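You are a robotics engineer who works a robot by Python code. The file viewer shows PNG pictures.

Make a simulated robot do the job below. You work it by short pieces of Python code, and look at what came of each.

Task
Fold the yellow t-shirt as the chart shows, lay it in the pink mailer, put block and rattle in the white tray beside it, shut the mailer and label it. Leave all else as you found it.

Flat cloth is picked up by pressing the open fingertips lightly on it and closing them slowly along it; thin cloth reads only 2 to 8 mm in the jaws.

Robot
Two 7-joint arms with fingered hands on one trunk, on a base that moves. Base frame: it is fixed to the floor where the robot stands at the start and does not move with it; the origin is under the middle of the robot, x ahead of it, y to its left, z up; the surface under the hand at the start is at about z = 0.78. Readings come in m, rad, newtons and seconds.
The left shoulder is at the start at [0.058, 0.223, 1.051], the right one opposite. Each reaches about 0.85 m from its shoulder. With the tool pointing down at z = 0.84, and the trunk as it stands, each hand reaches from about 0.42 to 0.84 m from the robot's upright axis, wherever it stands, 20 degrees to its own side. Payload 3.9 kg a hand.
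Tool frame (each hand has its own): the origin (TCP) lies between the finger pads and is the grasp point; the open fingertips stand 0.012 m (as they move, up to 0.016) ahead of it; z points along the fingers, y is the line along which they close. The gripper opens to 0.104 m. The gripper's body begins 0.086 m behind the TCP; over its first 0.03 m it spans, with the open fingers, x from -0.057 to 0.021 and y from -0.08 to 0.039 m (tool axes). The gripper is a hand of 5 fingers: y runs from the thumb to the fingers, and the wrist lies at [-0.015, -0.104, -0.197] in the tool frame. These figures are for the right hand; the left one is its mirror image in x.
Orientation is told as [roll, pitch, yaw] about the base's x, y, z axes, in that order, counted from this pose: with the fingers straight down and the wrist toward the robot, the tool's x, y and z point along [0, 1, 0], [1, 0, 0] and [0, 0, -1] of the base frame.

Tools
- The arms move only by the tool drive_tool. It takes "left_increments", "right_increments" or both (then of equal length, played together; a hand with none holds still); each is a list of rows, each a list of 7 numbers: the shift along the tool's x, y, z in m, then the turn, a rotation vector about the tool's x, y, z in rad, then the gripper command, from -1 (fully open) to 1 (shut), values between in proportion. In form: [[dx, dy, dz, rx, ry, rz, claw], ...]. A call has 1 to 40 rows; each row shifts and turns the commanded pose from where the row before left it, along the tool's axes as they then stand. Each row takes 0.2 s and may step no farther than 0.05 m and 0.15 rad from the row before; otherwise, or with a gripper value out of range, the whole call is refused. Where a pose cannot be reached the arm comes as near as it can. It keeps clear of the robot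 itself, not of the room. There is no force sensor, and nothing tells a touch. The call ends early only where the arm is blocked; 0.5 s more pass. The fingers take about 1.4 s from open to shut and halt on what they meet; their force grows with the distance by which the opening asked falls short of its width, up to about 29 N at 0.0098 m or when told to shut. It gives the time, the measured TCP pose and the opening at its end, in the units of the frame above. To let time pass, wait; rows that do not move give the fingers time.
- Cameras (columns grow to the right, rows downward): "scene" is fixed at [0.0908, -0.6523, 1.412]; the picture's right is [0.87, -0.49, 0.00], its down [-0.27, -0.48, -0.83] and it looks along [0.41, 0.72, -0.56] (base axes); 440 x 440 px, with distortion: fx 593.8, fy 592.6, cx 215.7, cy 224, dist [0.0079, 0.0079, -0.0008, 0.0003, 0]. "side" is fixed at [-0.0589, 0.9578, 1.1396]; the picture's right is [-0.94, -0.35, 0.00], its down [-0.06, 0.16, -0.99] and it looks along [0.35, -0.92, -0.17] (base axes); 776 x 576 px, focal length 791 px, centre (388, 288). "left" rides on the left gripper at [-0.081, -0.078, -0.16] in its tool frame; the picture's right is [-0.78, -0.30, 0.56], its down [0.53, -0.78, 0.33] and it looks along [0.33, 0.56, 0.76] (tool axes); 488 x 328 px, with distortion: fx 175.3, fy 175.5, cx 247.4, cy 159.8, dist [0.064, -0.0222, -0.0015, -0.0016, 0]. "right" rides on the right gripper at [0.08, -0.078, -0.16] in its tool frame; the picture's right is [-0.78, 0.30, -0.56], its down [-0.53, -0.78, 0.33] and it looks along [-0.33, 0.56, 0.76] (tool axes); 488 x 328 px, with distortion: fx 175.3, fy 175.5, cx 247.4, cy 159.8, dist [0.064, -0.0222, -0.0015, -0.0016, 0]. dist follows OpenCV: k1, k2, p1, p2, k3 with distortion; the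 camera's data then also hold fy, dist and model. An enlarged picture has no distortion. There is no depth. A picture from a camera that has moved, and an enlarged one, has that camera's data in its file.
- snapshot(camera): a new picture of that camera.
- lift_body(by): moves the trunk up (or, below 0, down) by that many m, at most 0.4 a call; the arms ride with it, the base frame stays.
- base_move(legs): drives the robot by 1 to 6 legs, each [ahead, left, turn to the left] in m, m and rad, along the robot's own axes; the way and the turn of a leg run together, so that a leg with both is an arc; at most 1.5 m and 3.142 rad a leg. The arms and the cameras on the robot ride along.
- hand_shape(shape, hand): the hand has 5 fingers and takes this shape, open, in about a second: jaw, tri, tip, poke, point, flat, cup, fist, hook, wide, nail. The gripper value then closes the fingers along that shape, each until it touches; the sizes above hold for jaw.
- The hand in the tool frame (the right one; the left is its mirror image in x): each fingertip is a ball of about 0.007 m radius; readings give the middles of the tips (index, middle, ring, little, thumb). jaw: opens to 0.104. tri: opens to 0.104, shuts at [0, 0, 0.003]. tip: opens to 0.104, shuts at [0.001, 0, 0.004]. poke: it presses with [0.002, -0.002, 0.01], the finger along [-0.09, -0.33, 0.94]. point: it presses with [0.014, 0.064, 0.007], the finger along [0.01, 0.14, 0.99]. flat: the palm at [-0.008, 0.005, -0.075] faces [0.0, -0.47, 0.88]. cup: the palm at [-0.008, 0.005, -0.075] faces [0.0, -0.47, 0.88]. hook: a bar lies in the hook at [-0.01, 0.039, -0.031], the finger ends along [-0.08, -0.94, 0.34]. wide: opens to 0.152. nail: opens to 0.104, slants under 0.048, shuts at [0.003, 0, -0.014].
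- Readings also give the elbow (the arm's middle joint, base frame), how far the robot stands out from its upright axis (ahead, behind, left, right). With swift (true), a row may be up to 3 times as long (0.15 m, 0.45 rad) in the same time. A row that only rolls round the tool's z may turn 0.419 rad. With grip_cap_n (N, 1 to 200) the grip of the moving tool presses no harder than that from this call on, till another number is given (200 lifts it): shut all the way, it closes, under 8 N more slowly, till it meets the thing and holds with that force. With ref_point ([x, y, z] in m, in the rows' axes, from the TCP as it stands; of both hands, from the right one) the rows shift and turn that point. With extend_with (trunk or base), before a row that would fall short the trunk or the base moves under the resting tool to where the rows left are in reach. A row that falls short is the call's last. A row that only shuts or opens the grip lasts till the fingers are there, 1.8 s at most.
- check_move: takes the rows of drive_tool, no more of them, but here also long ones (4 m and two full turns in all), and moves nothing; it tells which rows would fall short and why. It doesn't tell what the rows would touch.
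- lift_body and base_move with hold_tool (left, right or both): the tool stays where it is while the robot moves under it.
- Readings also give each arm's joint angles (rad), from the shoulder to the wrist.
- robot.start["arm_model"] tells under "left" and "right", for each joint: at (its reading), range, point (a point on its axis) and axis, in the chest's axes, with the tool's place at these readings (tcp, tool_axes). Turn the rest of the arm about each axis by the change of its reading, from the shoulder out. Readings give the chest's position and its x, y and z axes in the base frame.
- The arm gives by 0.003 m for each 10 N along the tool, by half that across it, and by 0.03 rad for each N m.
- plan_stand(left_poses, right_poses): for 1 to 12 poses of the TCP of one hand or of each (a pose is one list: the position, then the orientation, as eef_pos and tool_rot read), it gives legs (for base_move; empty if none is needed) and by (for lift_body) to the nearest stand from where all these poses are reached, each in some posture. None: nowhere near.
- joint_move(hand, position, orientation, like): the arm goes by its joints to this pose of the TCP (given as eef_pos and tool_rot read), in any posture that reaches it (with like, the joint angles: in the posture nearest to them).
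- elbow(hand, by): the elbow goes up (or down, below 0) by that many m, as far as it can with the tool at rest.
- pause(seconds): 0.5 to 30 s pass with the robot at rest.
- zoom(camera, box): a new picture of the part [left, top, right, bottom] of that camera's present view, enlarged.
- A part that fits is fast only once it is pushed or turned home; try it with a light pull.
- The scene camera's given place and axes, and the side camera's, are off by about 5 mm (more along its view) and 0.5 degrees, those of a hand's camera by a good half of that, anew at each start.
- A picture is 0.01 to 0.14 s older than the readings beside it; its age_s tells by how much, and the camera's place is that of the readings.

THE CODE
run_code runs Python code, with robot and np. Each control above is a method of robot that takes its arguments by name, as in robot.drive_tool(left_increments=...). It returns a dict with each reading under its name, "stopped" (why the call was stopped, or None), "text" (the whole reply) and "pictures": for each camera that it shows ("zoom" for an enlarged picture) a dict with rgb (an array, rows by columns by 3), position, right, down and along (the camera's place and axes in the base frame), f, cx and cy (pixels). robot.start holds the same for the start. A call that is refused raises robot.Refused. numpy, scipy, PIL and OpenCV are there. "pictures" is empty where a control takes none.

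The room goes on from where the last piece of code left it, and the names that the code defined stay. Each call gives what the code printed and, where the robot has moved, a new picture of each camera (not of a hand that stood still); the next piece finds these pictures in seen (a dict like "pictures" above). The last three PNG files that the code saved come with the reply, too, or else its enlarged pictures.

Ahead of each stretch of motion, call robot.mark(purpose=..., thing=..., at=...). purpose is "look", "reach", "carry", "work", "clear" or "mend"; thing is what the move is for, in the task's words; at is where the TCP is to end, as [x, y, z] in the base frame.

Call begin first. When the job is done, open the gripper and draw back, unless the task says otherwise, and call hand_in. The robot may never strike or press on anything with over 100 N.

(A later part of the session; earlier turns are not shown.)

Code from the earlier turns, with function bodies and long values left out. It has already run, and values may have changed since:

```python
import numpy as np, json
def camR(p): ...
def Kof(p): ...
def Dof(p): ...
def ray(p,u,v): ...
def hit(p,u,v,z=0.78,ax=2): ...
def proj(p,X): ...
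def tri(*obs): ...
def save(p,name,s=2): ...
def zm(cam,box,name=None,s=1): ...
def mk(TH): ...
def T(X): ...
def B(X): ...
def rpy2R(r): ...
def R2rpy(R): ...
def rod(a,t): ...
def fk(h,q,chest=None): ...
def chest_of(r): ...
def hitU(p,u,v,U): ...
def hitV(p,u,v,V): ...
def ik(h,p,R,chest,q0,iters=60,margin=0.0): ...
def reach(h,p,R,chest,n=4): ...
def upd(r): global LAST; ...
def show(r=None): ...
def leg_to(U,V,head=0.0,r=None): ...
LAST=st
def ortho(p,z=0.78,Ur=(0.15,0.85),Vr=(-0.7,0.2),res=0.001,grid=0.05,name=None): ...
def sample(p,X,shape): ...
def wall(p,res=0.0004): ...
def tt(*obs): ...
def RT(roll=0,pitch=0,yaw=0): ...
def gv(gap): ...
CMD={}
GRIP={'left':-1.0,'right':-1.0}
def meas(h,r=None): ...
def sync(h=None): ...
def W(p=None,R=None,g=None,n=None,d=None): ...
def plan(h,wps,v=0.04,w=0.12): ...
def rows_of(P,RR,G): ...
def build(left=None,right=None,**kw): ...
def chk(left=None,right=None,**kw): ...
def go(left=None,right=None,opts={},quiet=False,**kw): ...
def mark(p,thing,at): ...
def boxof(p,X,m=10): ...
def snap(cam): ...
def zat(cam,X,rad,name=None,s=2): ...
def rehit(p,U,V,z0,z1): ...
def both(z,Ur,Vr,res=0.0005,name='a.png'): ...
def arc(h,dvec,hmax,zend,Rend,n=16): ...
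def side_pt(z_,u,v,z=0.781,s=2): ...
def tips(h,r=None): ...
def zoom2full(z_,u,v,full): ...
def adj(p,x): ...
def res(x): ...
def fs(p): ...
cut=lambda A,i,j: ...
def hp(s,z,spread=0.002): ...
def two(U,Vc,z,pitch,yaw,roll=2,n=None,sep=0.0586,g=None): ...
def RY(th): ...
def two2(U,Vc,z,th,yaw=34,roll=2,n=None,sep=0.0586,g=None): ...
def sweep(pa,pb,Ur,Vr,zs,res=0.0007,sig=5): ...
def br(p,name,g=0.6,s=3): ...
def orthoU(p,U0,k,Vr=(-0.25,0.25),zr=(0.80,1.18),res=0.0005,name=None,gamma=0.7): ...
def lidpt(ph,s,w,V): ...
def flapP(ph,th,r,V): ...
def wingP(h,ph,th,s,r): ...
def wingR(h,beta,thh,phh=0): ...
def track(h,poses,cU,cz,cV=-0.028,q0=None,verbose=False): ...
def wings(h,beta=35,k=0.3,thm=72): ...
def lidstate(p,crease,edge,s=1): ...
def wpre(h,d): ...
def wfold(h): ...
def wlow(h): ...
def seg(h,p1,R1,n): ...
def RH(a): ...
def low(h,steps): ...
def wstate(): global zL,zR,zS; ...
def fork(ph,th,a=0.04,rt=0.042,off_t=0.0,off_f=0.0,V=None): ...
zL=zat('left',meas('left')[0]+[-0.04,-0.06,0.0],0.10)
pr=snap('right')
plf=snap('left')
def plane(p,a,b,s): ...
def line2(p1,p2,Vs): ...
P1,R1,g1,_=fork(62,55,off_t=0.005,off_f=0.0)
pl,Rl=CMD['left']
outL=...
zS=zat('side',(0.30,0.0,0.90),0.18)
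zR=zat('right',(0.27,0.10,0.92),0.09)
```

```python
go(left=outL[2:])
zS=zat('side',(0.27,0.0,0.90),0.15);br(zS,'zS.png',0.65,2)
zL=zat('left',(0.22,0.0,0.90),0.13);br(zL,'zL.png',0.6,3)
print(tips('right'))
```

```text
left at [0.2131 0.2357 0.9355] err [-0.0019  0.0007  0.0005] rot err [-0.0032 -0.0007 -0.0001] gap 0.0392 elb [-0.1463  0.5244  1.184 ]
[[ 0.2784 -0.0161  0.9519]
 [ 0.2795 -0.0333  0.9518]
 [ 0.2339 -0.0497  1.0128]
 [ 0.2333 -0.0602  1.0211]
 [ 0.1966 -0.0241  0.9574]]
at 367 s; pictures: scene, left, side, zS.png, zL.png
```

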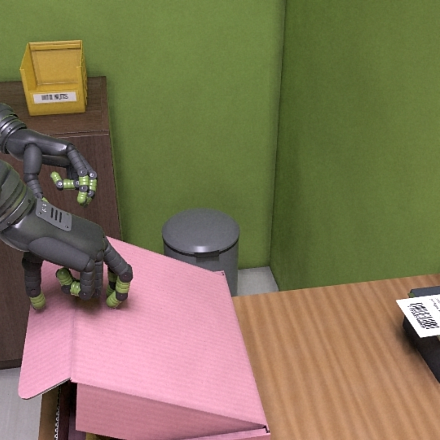

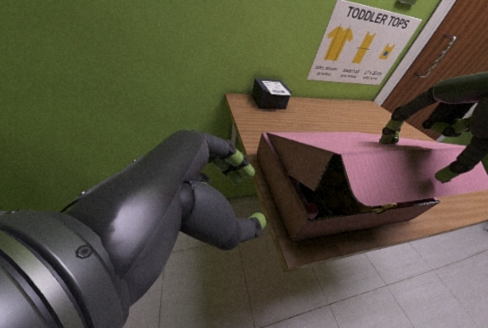

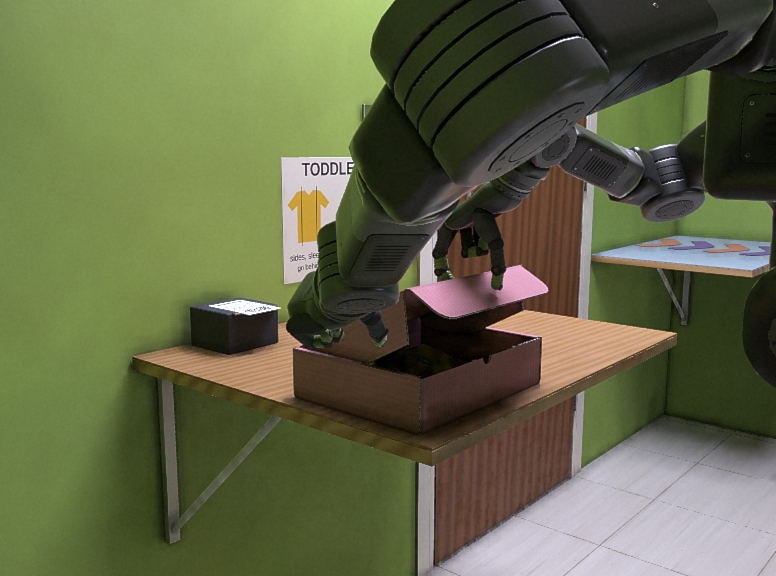

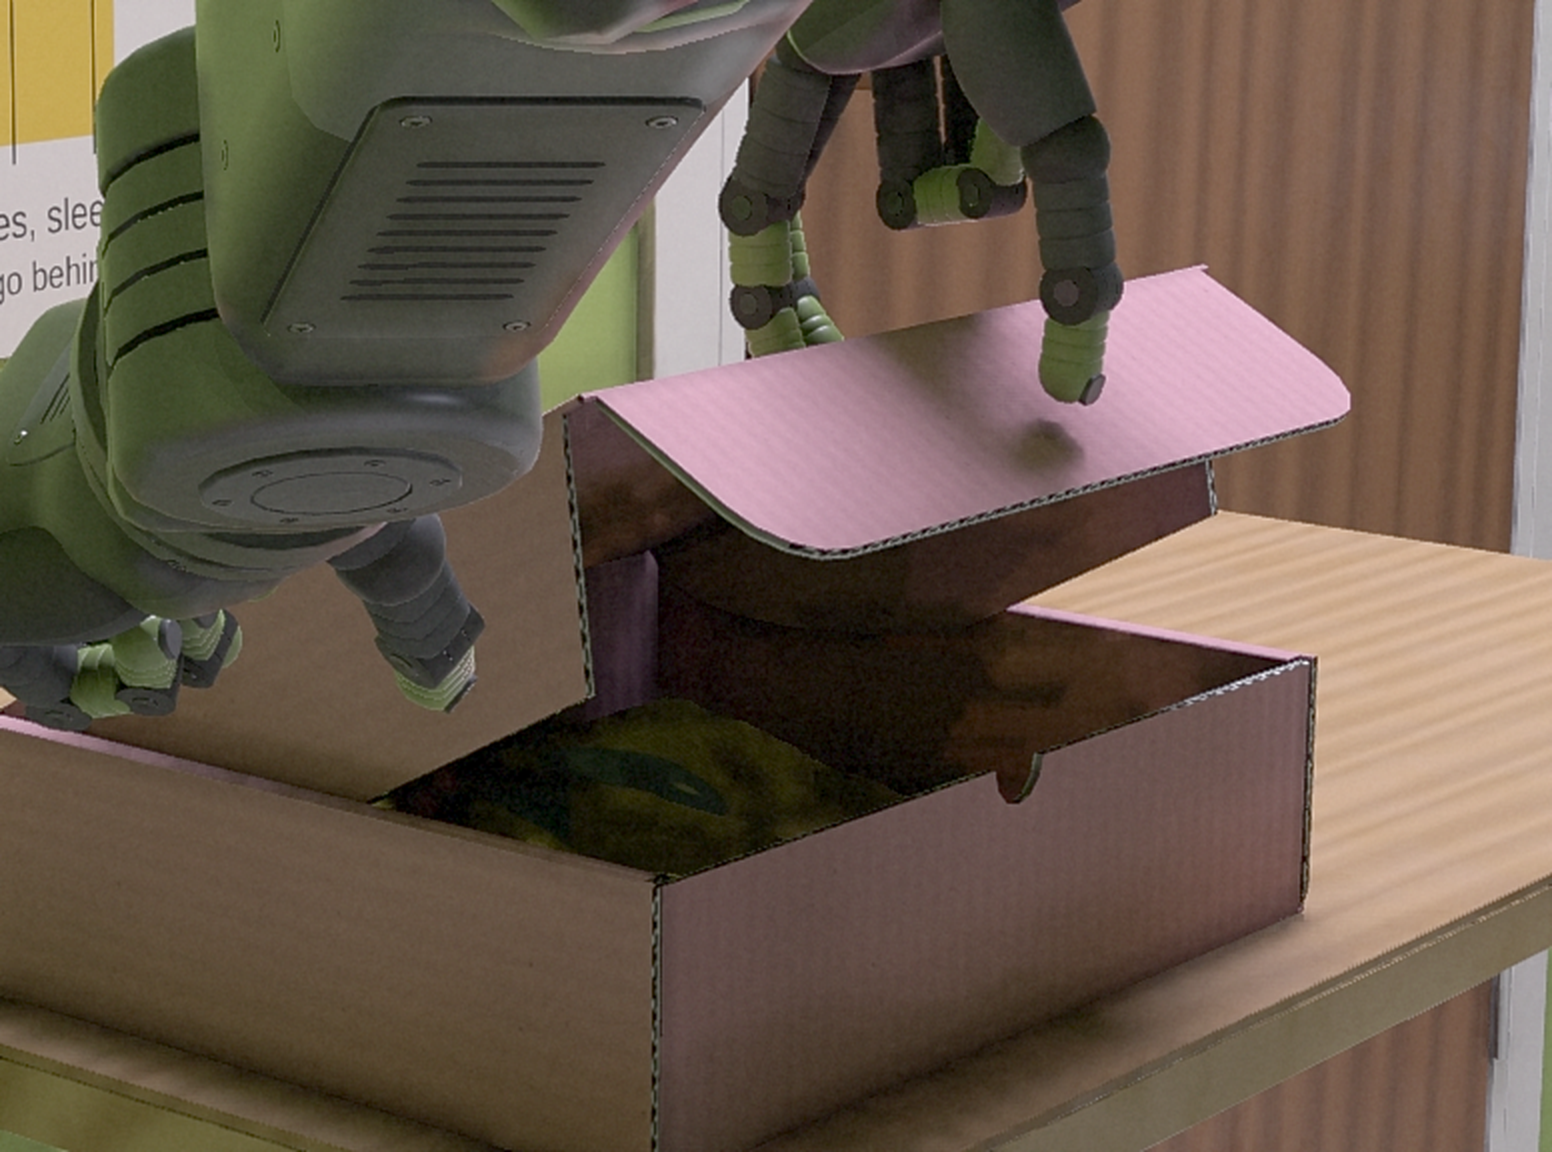

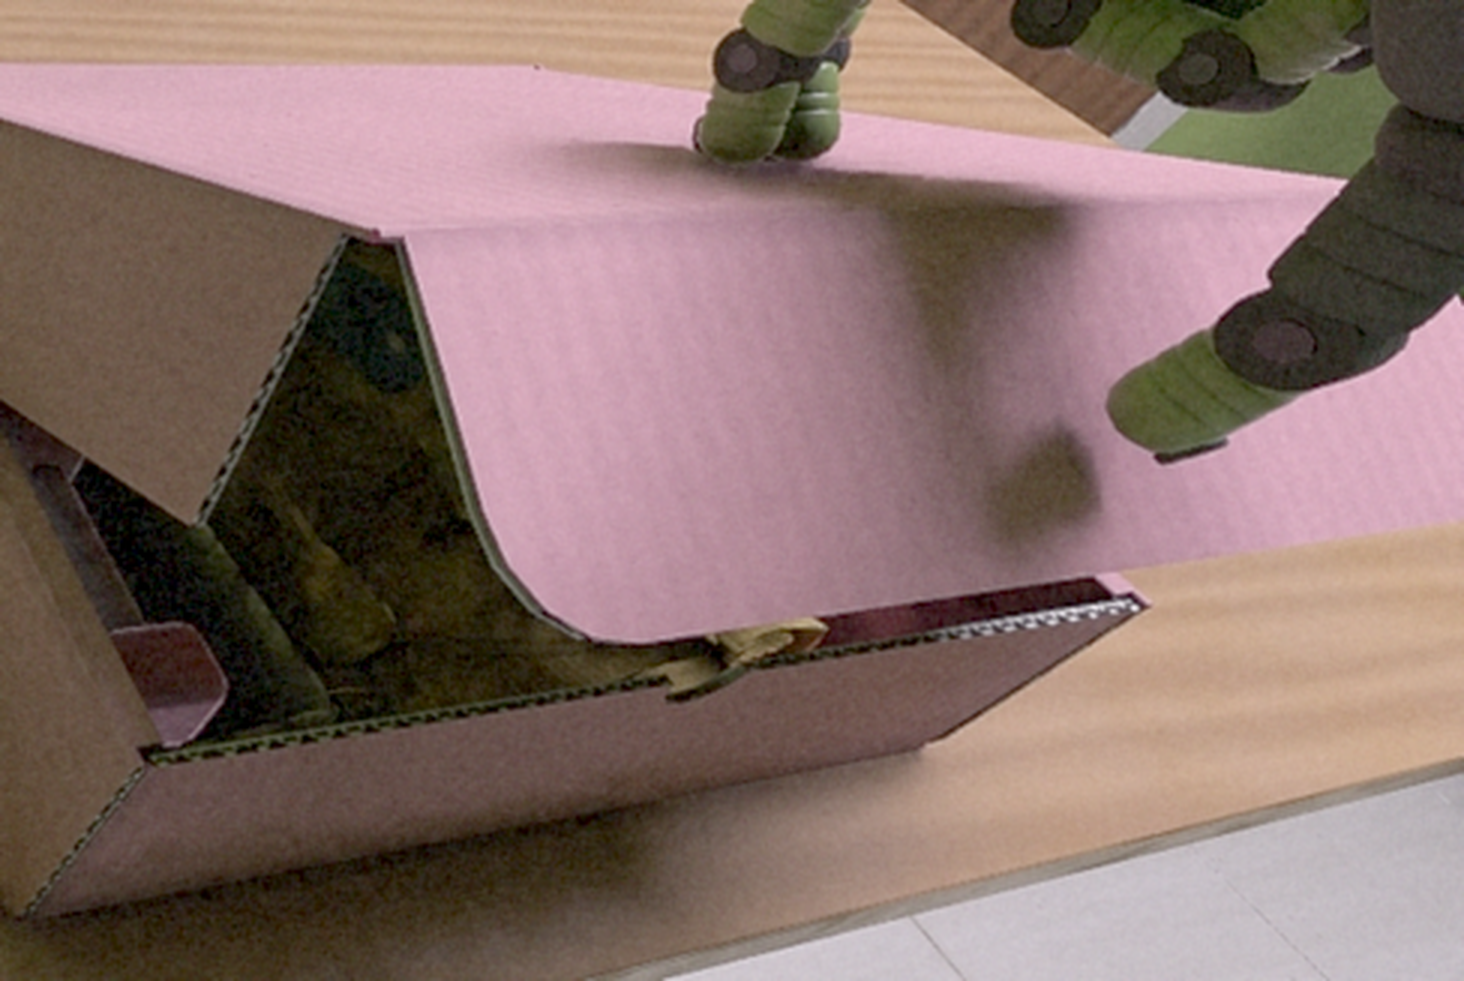

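```python
st=[(62.7,58),(63.3,69),(64,79),(65,88),(66,96),(67.3,104),(68.5,111)]
wp=[]
for ph,th in st:
    P,R,g,el=fork(ph,th);wp.append(W(P,R,gv(g),n=2 if len(wp) else 1));print(ph,th,P,round(g,4),round(el,1))
pl_=chk(right=wp)
mark('work','front flap of the mailer lid',wp[-1]['p'])
go(right=wp,opts=dict(grip_cap_n=12))
def fstate():
    global zS,zL
    print(np.round(LAST['right_fingertips'],4).tolist());print(tips('right'))
    zS=zat('side',(0.25,0.0,0.88),0.14);br(zS,'zS.png',0.65,2)
    zL=zat('left',(0.22,0.0,0.88),0.13);br(zL,'zL.png',0.6,3)
fstate()
```

```text
62.7 58 [ 0.2389 -0.025   0.9531] 0.066 2.4
63.3 69 [ 0.2393 -0.025   0.9472] 0.0632 8.6
64 79 [ 0.2401 -0.025   0.9416] 0.0601 14.5
65 88 [ 0.2409 -0.025   0.9357] 0.0568 20.1
66 96 [ 0.2418 -0.025   0.9304] 0.0535 25.3
67.3 104 [ 0.2427 -0.025   0.9245] 0.0499 30.7
68.5 111 [ 0.2436 -0.025   0.9194] 0.0465 35.6
right_increments 13 max 0.0058 0.093
every row is in reach
right fingertips at the last pose, as now bent (base frame): [[0.255, -0.11, 0.94], [0.25, -0.127, 0.941], [0.175, -0.117, 0.96], [0.167, -0.125, 0.965], [0.188, -0.095, 0.893]]
right at [ 0.2414 -0.0246  0.9205] err [-0.0022  0.0004  0.0011] rot err [ 0.      0.0007 -0.0014] gap 0.0444 elb [ 0.049  -0.3427  1.047 ]
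[[0.0093, 0.0297, 0.005], [-0.0089, 0.0296, 0.004], [-0.0247, -0.0056, -0.0615], [-0.0369, -0.0075, -0.0665], [0.0004, -0.0298, 0.0029]]
[[ 0.2685 -0.0153  0.9337]
 [ 0.2678 -0.0335  0.9344]
 [ 0.2011 -0.0492  0.9673]
 [ 0.1966 -0.0614  0.9703]
 [ 0.2188 -0.0242  0.9008]]
at 371 s; pictures: scene, right, side, zS.png, zL.png
```

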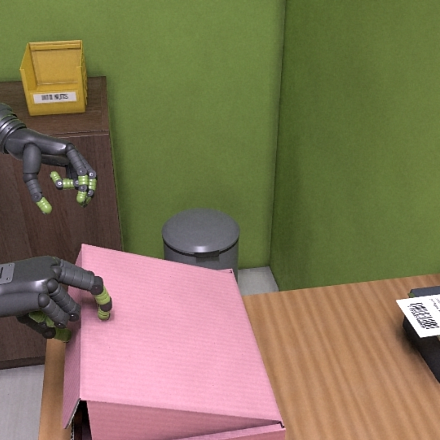

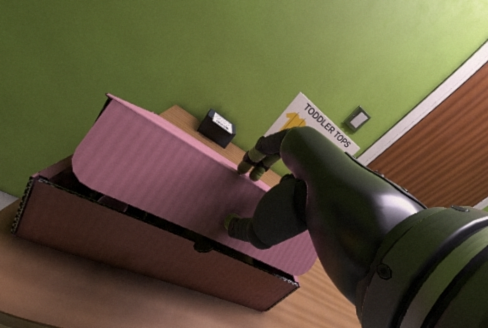

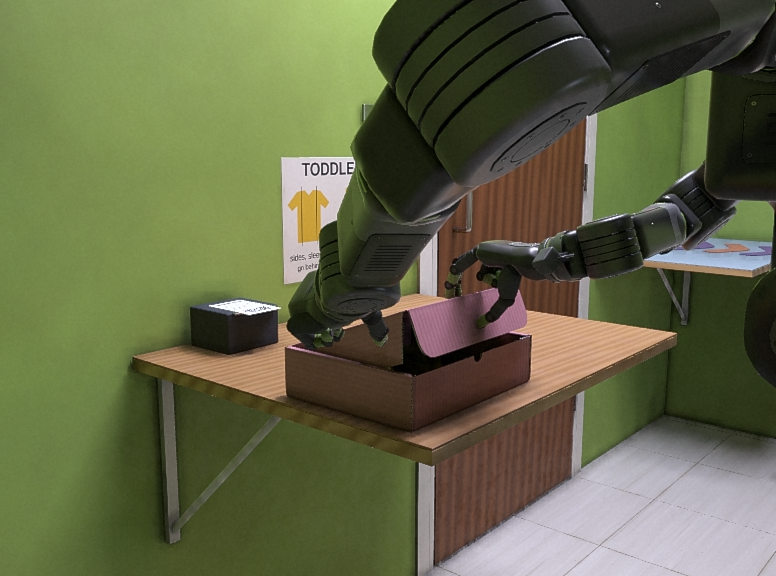

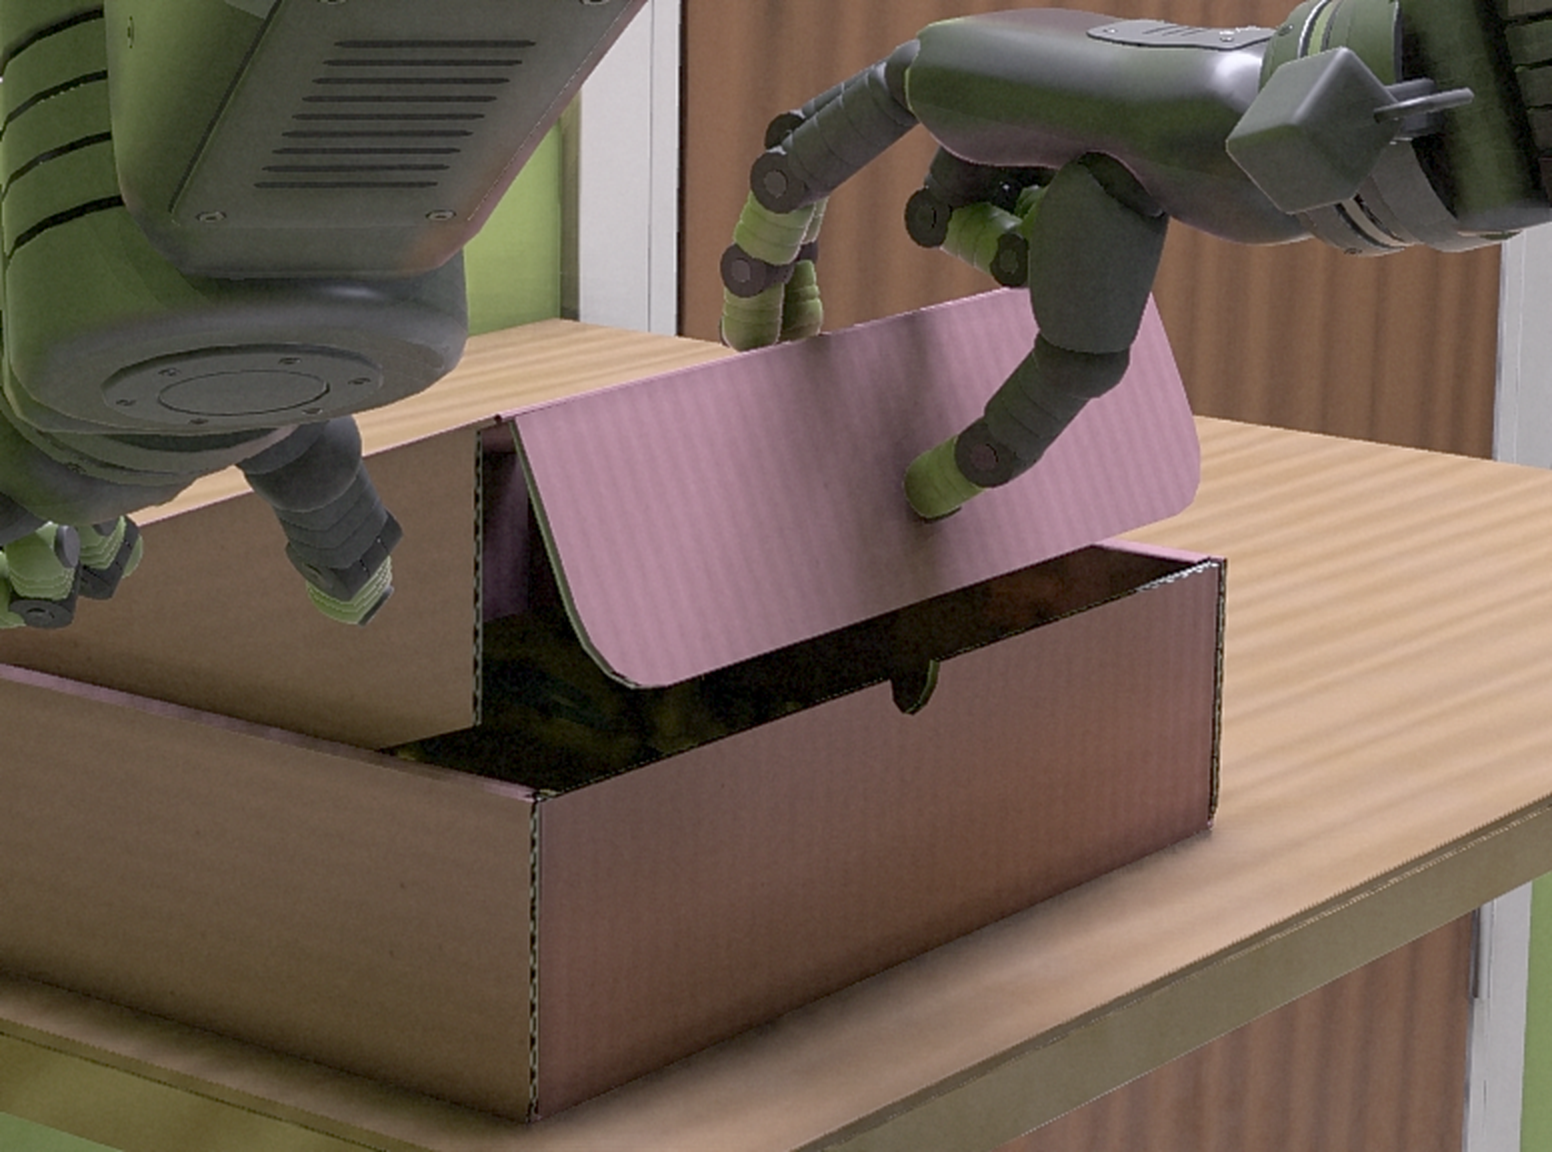

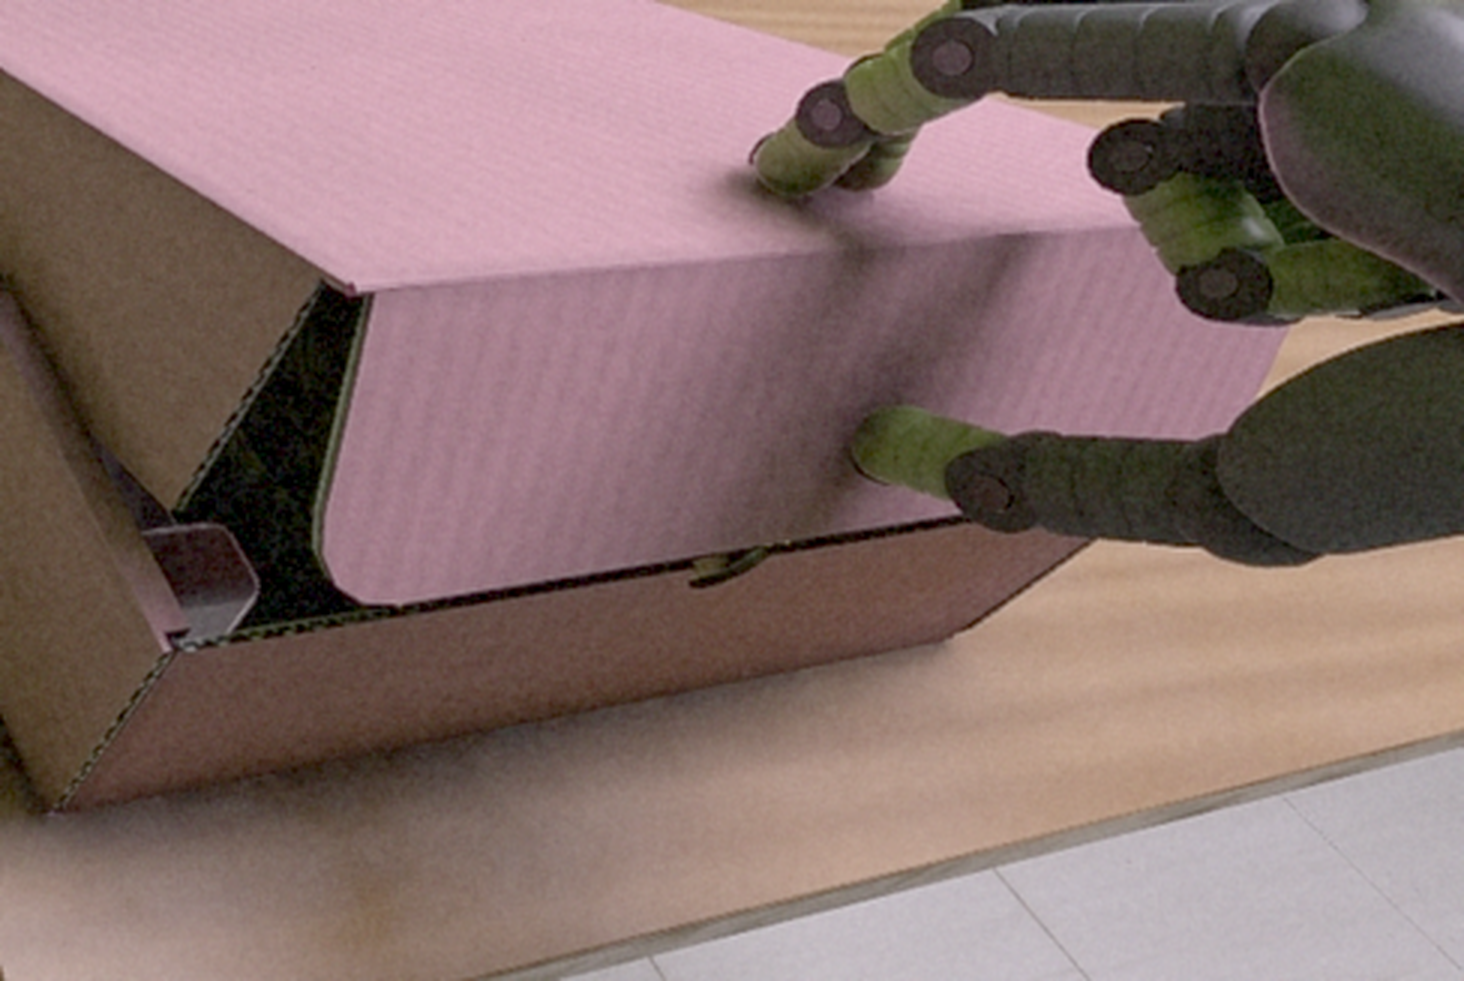

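```python
pr=snap('right');br(pr,'pr.png',0.6,3)
zR=zat('right',(0.23,0.05,0.88),0.10);br(zR,'zR.png',0.6,3)
```

```text
at 371 s; pictures: pr.png, zR.png
```

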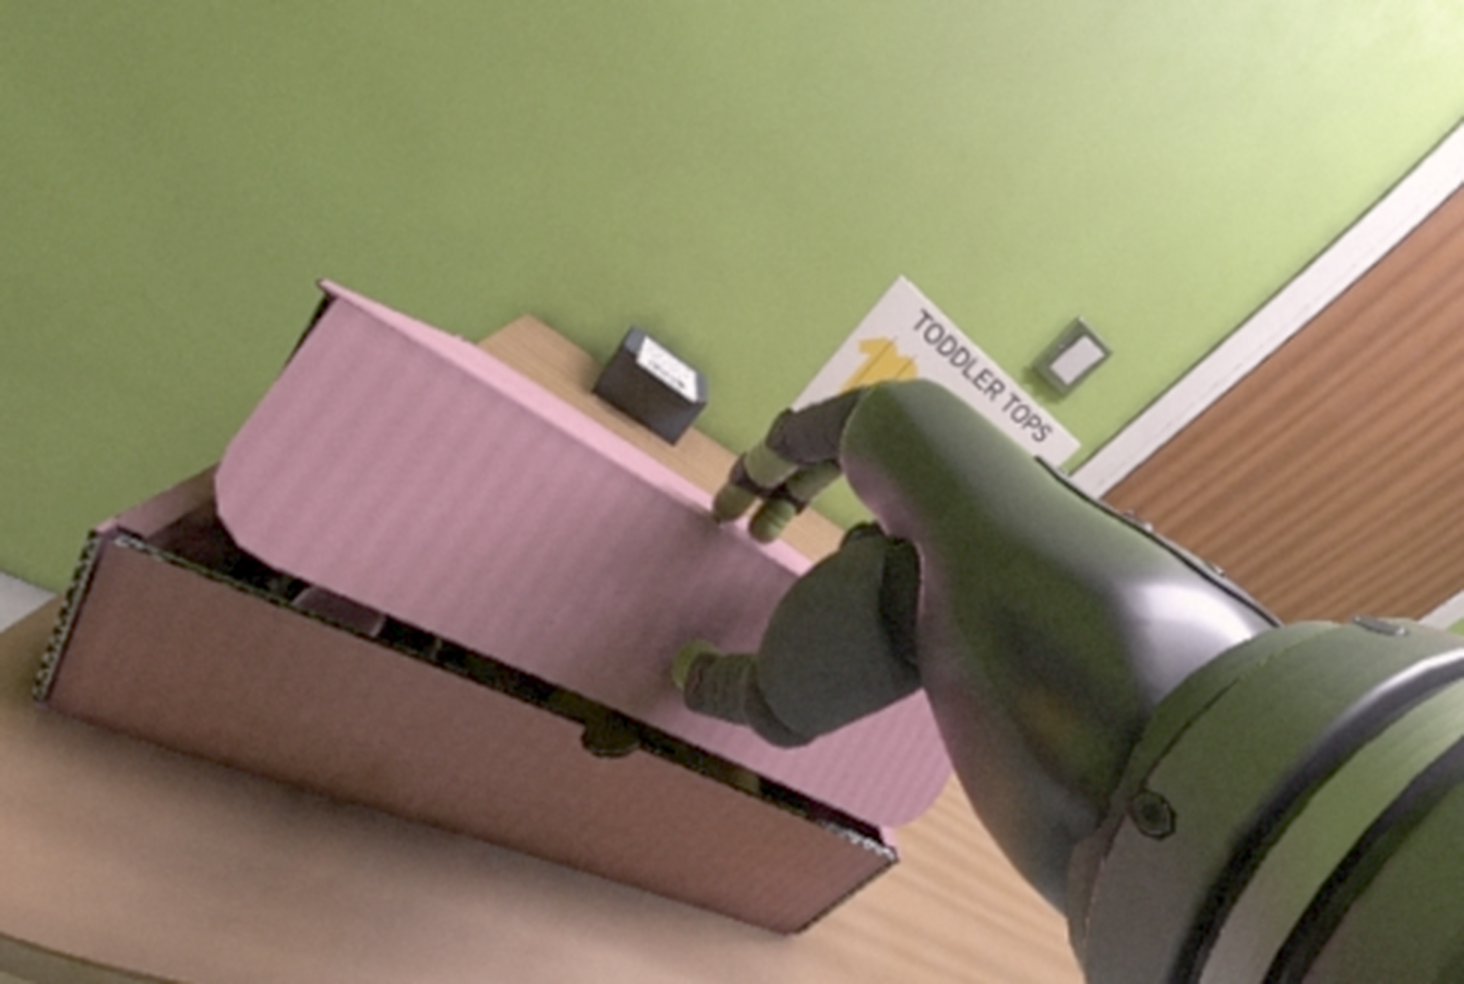

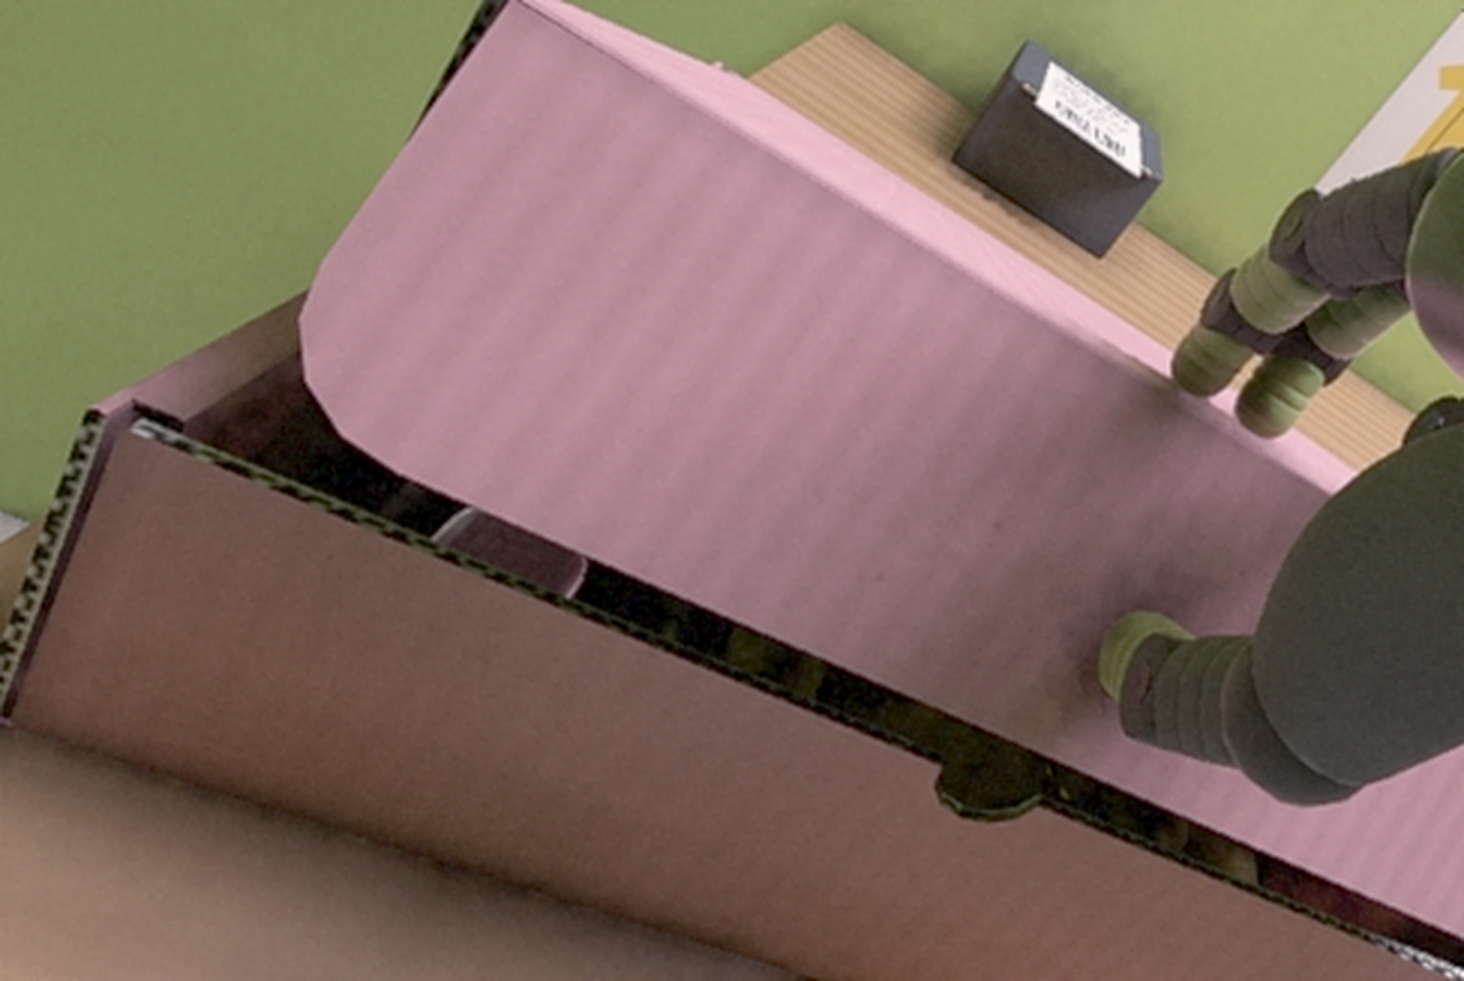

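```python
print('creaseL',tt((pr,323/3,283/3),(zL,355/3,288/3)))
print('corner',tt((zR,92/3,412/3),(zL,165/3,650/3)),'notch',tt((zR,937/3,760/3),(zL,692/3,568/3)),tt((zR,1045/3,797/3),(zL,765/3,553/3)))
def lineV(p1,p2,Vs): return line2(p1,p2,Vs)
print('edge L+side',line2(plane(zL,(400,604),(950,515),3),plane(fs(zS),(660,685),(1160,522),2),[0.1,-0.025,-0.15]))
print('wall L+side',line2(plane(zL,(230,637),(960,521),3),plane(fs(zS),(545,798),(1210,562),2),[0.1,-0.025,-0.15]))
print('edge R+side',line2(plane(zR,(410,478),(1440,925),3),plane(fs(zS),(660,685),(1160,522),2),[0.1,-0.025,-0.15]))
print('wall R+side',line2(plane(zR,(150,430),(1440,965),3),plane(fs(zS),(545,798),(1210,562),2),[0.1,-0.025,-0.15]))
print('edge pt',tt((zR,404/3,476/3),(zL,400/3,604/3)))
print('wall z',T(hit(zR,150/3,430/3,0.853)),T(hit(zR,1440/3,965/3,0.853)))
ps=snap('scene');print(T(hit(ps,233,269,0.857)),T(hit(ps,281,423,0.857)))
```

```text
creaseL (array([0.2382, 0.117 , 0.9356]), [0.0013, 0.0013])
corner (array([0.219 , 0.1288, 0.8523]), [0.0004, 0.0004]) notch (array([ 0.2212, -0.0111,  0.851 ]), [0.002, 0.002]) (array([ 0.2231, -0.0361,  0.8503]), [0.0027, 0.0027])
edge L+side [[ 0.2075  0.1     0.8792]
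 [ 0.209  -0.025   0.8782]
 [ 0.2104 -0.15    0.8772]]
wall L+side [[ 0.2163  0.1     0.8584]
 [ 0.2168 -0.025   0.8586]
 [ 0.2172 -0.15    0.8588]]
edge R+side [[ 0.2058  0.1     0.8799]
 [ 0.211  -0.025   0.8773]
 [ 0.2161 -0.15    0.8747]]
wall R+side [[ 0.2152  0.1     0.859 ]
 [ 0.2189 -0.025   0.8576]
 [ 0.2226 -0.15    0.8562]]
edge pt (array([0.212 , 0.0888, 0.8722]), [0.001, 0.001])
wall z [0.22   0.1219 0.853 ] [ 0.2255 -0.154   0.853 ]
[0.4515 0.1075 0.857 ] [ 0.4506 -0.1744  0.857 ]
at 371 s; pictures: none, as the robot has not moved
```

```python
HU=0.456
Rh=RT(0,-15,-30)
tipc=lidpt(69.7,0.011,-0.0085,0.075)
Ph=tipc-Rh@np.array([0,-0.008,0.003]);print(Ph)
pth=[W((0.33,0.19,0.975),RT(-22,-12,-14),gv(0.02)),W((0.44,0.09,0.92),Rh,gv(0.002)),W(Ph+[0,0,0.012],Rh,n=2),W(Ph+[0,0,-0.005],Rh,n=3)]
chk(left=pth)
mark('reach','mailer, to hold it still',Ph)
go(left=pth)
print(np.round(LAST['left_fingertips'],4).tolist());print(tips('left'))
zS=zat('side',(0.34,0.05,0.88),0.14);br(zS,'zS.png',0.65,2)
zc=zat('scene',(0.44,0.06,0.88),0.08);br(zc,'zc.png',0.7,2)
```

```text
[0.4547 0.0715 0.8738]
left_increments 14 max 0.0464 0.105
every row is in reach
left fingertips at the last pose, as now bent (base frame): [[0.461, -0.113, 0.872], [0.474, -0.102, 0.872], [0.455, -0.055, 0.922], [0.462, -0.046, 0.927], [0.433, -0.067, 0.859]]
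left at [0.4542 0.071  0.8718] err [-0.0004 -0.0006  0.003 ] rot err [-0.0049 -0.0008  0.0011] gap 0.0 elb [0.1357 0.2933 1.227 ]
[[-0.0093, 0.0033, 0.0039], [0.0089, 0.002, 0.0027], [0.0241, -0.0069, -0.0629], [0.0362, -0.0078, -0.0674], [-0.0001, -0.0028, 0.0017]]
[[0.4532 0.0608 0.8689]
 [0.4609 0.0773 0.8697]
 [0.4463 0.1036 0.9306]
 [0.4506 0.1151 0.9347]
 [0.4522 0.072  0.8694]]
at 374 s; pictures: scene, left, side, zS.png, zc.png
```

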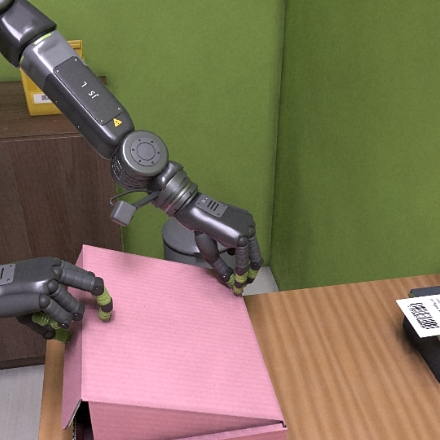

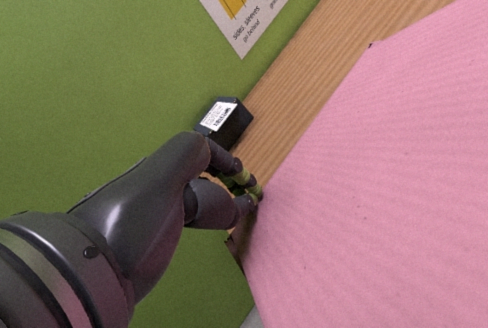

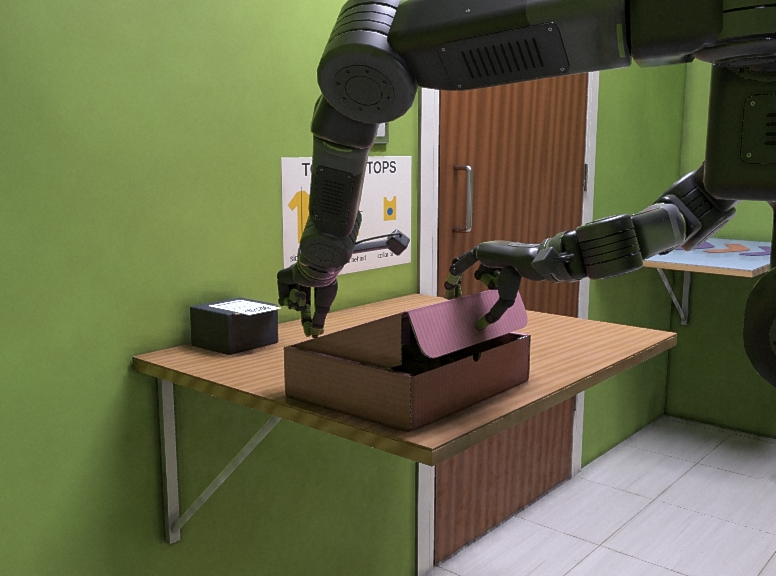

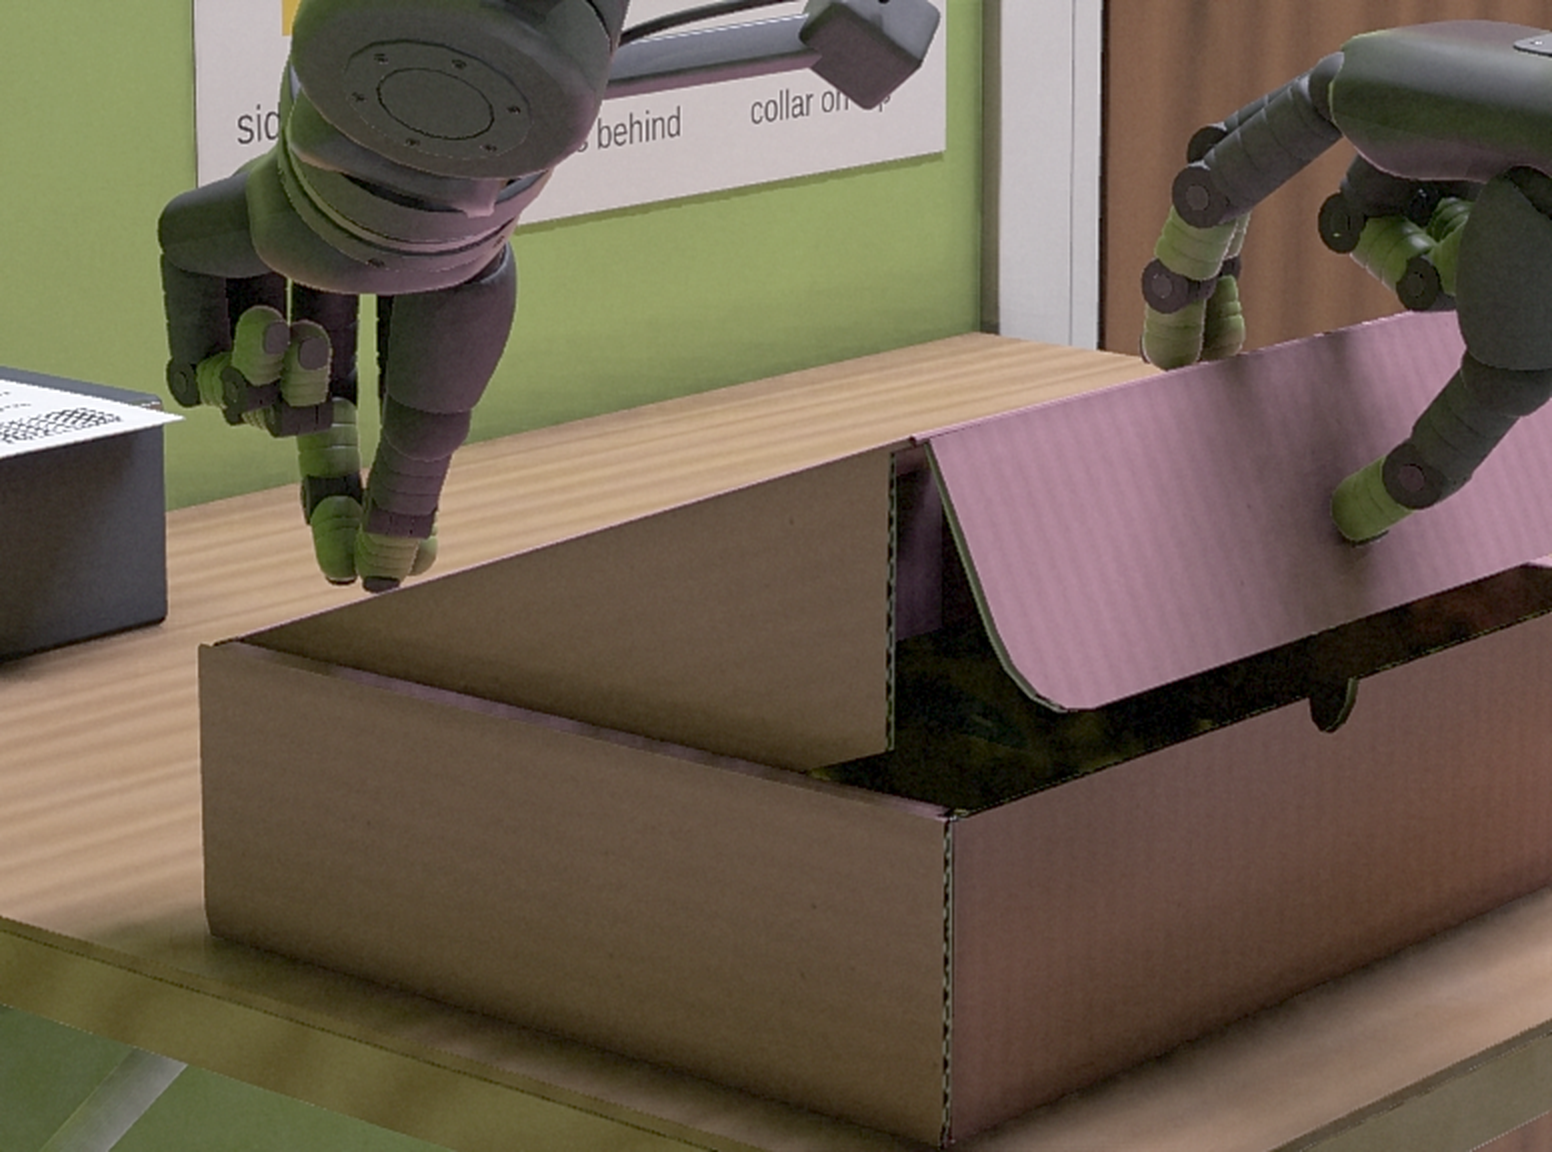

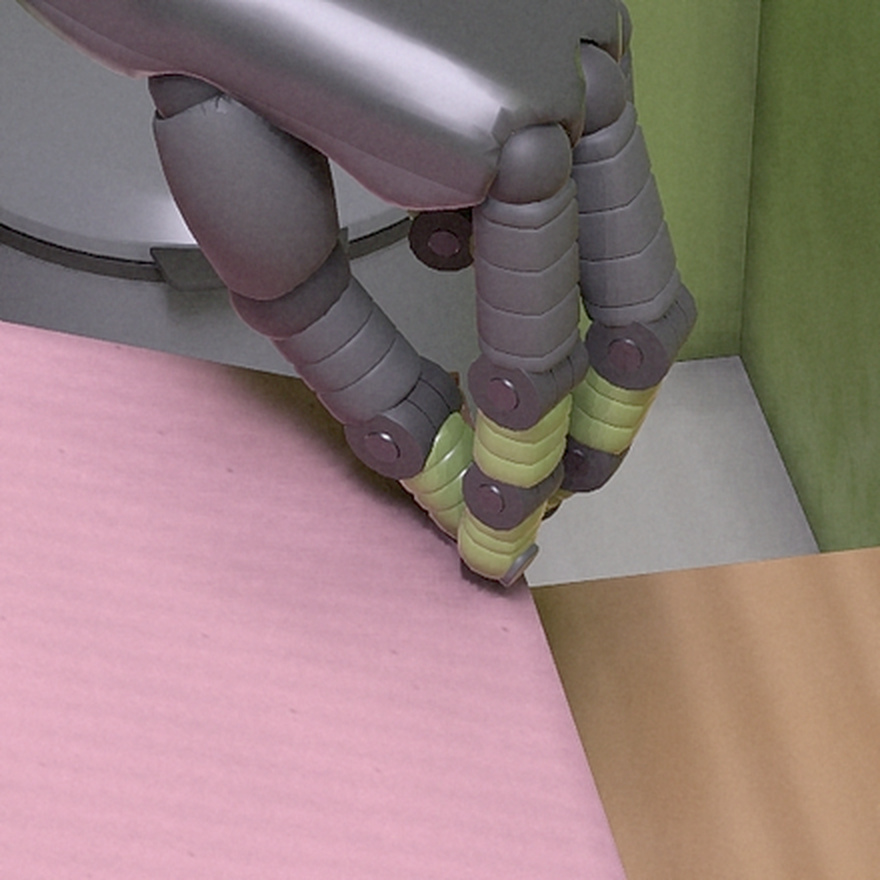

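```python
HU=0.458
print(CMD['right'][0],GRIP['right'])
wp=[]
for ph,th in [(70.3,99),(71,110)]:
    P,R,g,el=fork(ph,th,a=0.030,rt=0.041,off_t=-0.001);wp.append(W(P,R,gv(g),n=2));print(ph,th,P,round(g,4),round(el,1))
chk(right=wp)
mark('work','front flap of the mailer lid',wp[-1]['p'])
go(right=wp)
def fstate():
    global zS,zR
    print(np.round(LAST['right_fingertips'],4).tolist());print(tips('right'))
    zS=zat('side',(0.26,0.0,0.88),0.13);br(zS,'zS.png',0.65,2)
    zR=zat('right',(0.23,0.04,0.87),0.10);br(zR,'zR.png',0.6,3)
fstate()
```

```text
[ 0.2436 -0.025   0.9194] 0.10619381988109888
70.3 99 [ 0.2483 -0.025   0.9164] 0.045 38.6
71 110 [ 0.2511 -0.025   0.9126] 0.0407 46.1
right_increments 4 max 0.0029 0.065
every row is in reach
right fingertips at the last pose, as now bent (base frame): [[0.251, -0.108, 0.932], [0.245, -0.125, 0.932], [0.175, -0.117, 0.947], [0.165, -0.126, 0.951], [0.208, -0.102, 0.888]]
right at [ 0.2488 -0.0255  0.9122] err [-0.0024 -0.0005 -0.0004] rot err [-0.0021  0.0055 -0.0026] gap 0.0429 elb [ 0.0406 -0.3372  1.036 ]
[[0.0096, 0.0274, 0.003], [-0.009, 0.028, 0.0029], [-0.0252, -0.0069, -0.0597], [-0.0353, -0.008, -0.067], [-0.0009, -0.0286, 0.0013]]
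[[ 0.27   -0.016   0.9297]
 [ 0.2703 -0.0346  0.9303]
 [ 0.2011 -0.0505  0.9489]
 [ 0.1951 -0.0606  0.9533]
 [ 0.2297 -0.0264  0.8908]]
at 376 s; pictures: scene, right, side, zS.png, zR.png
```

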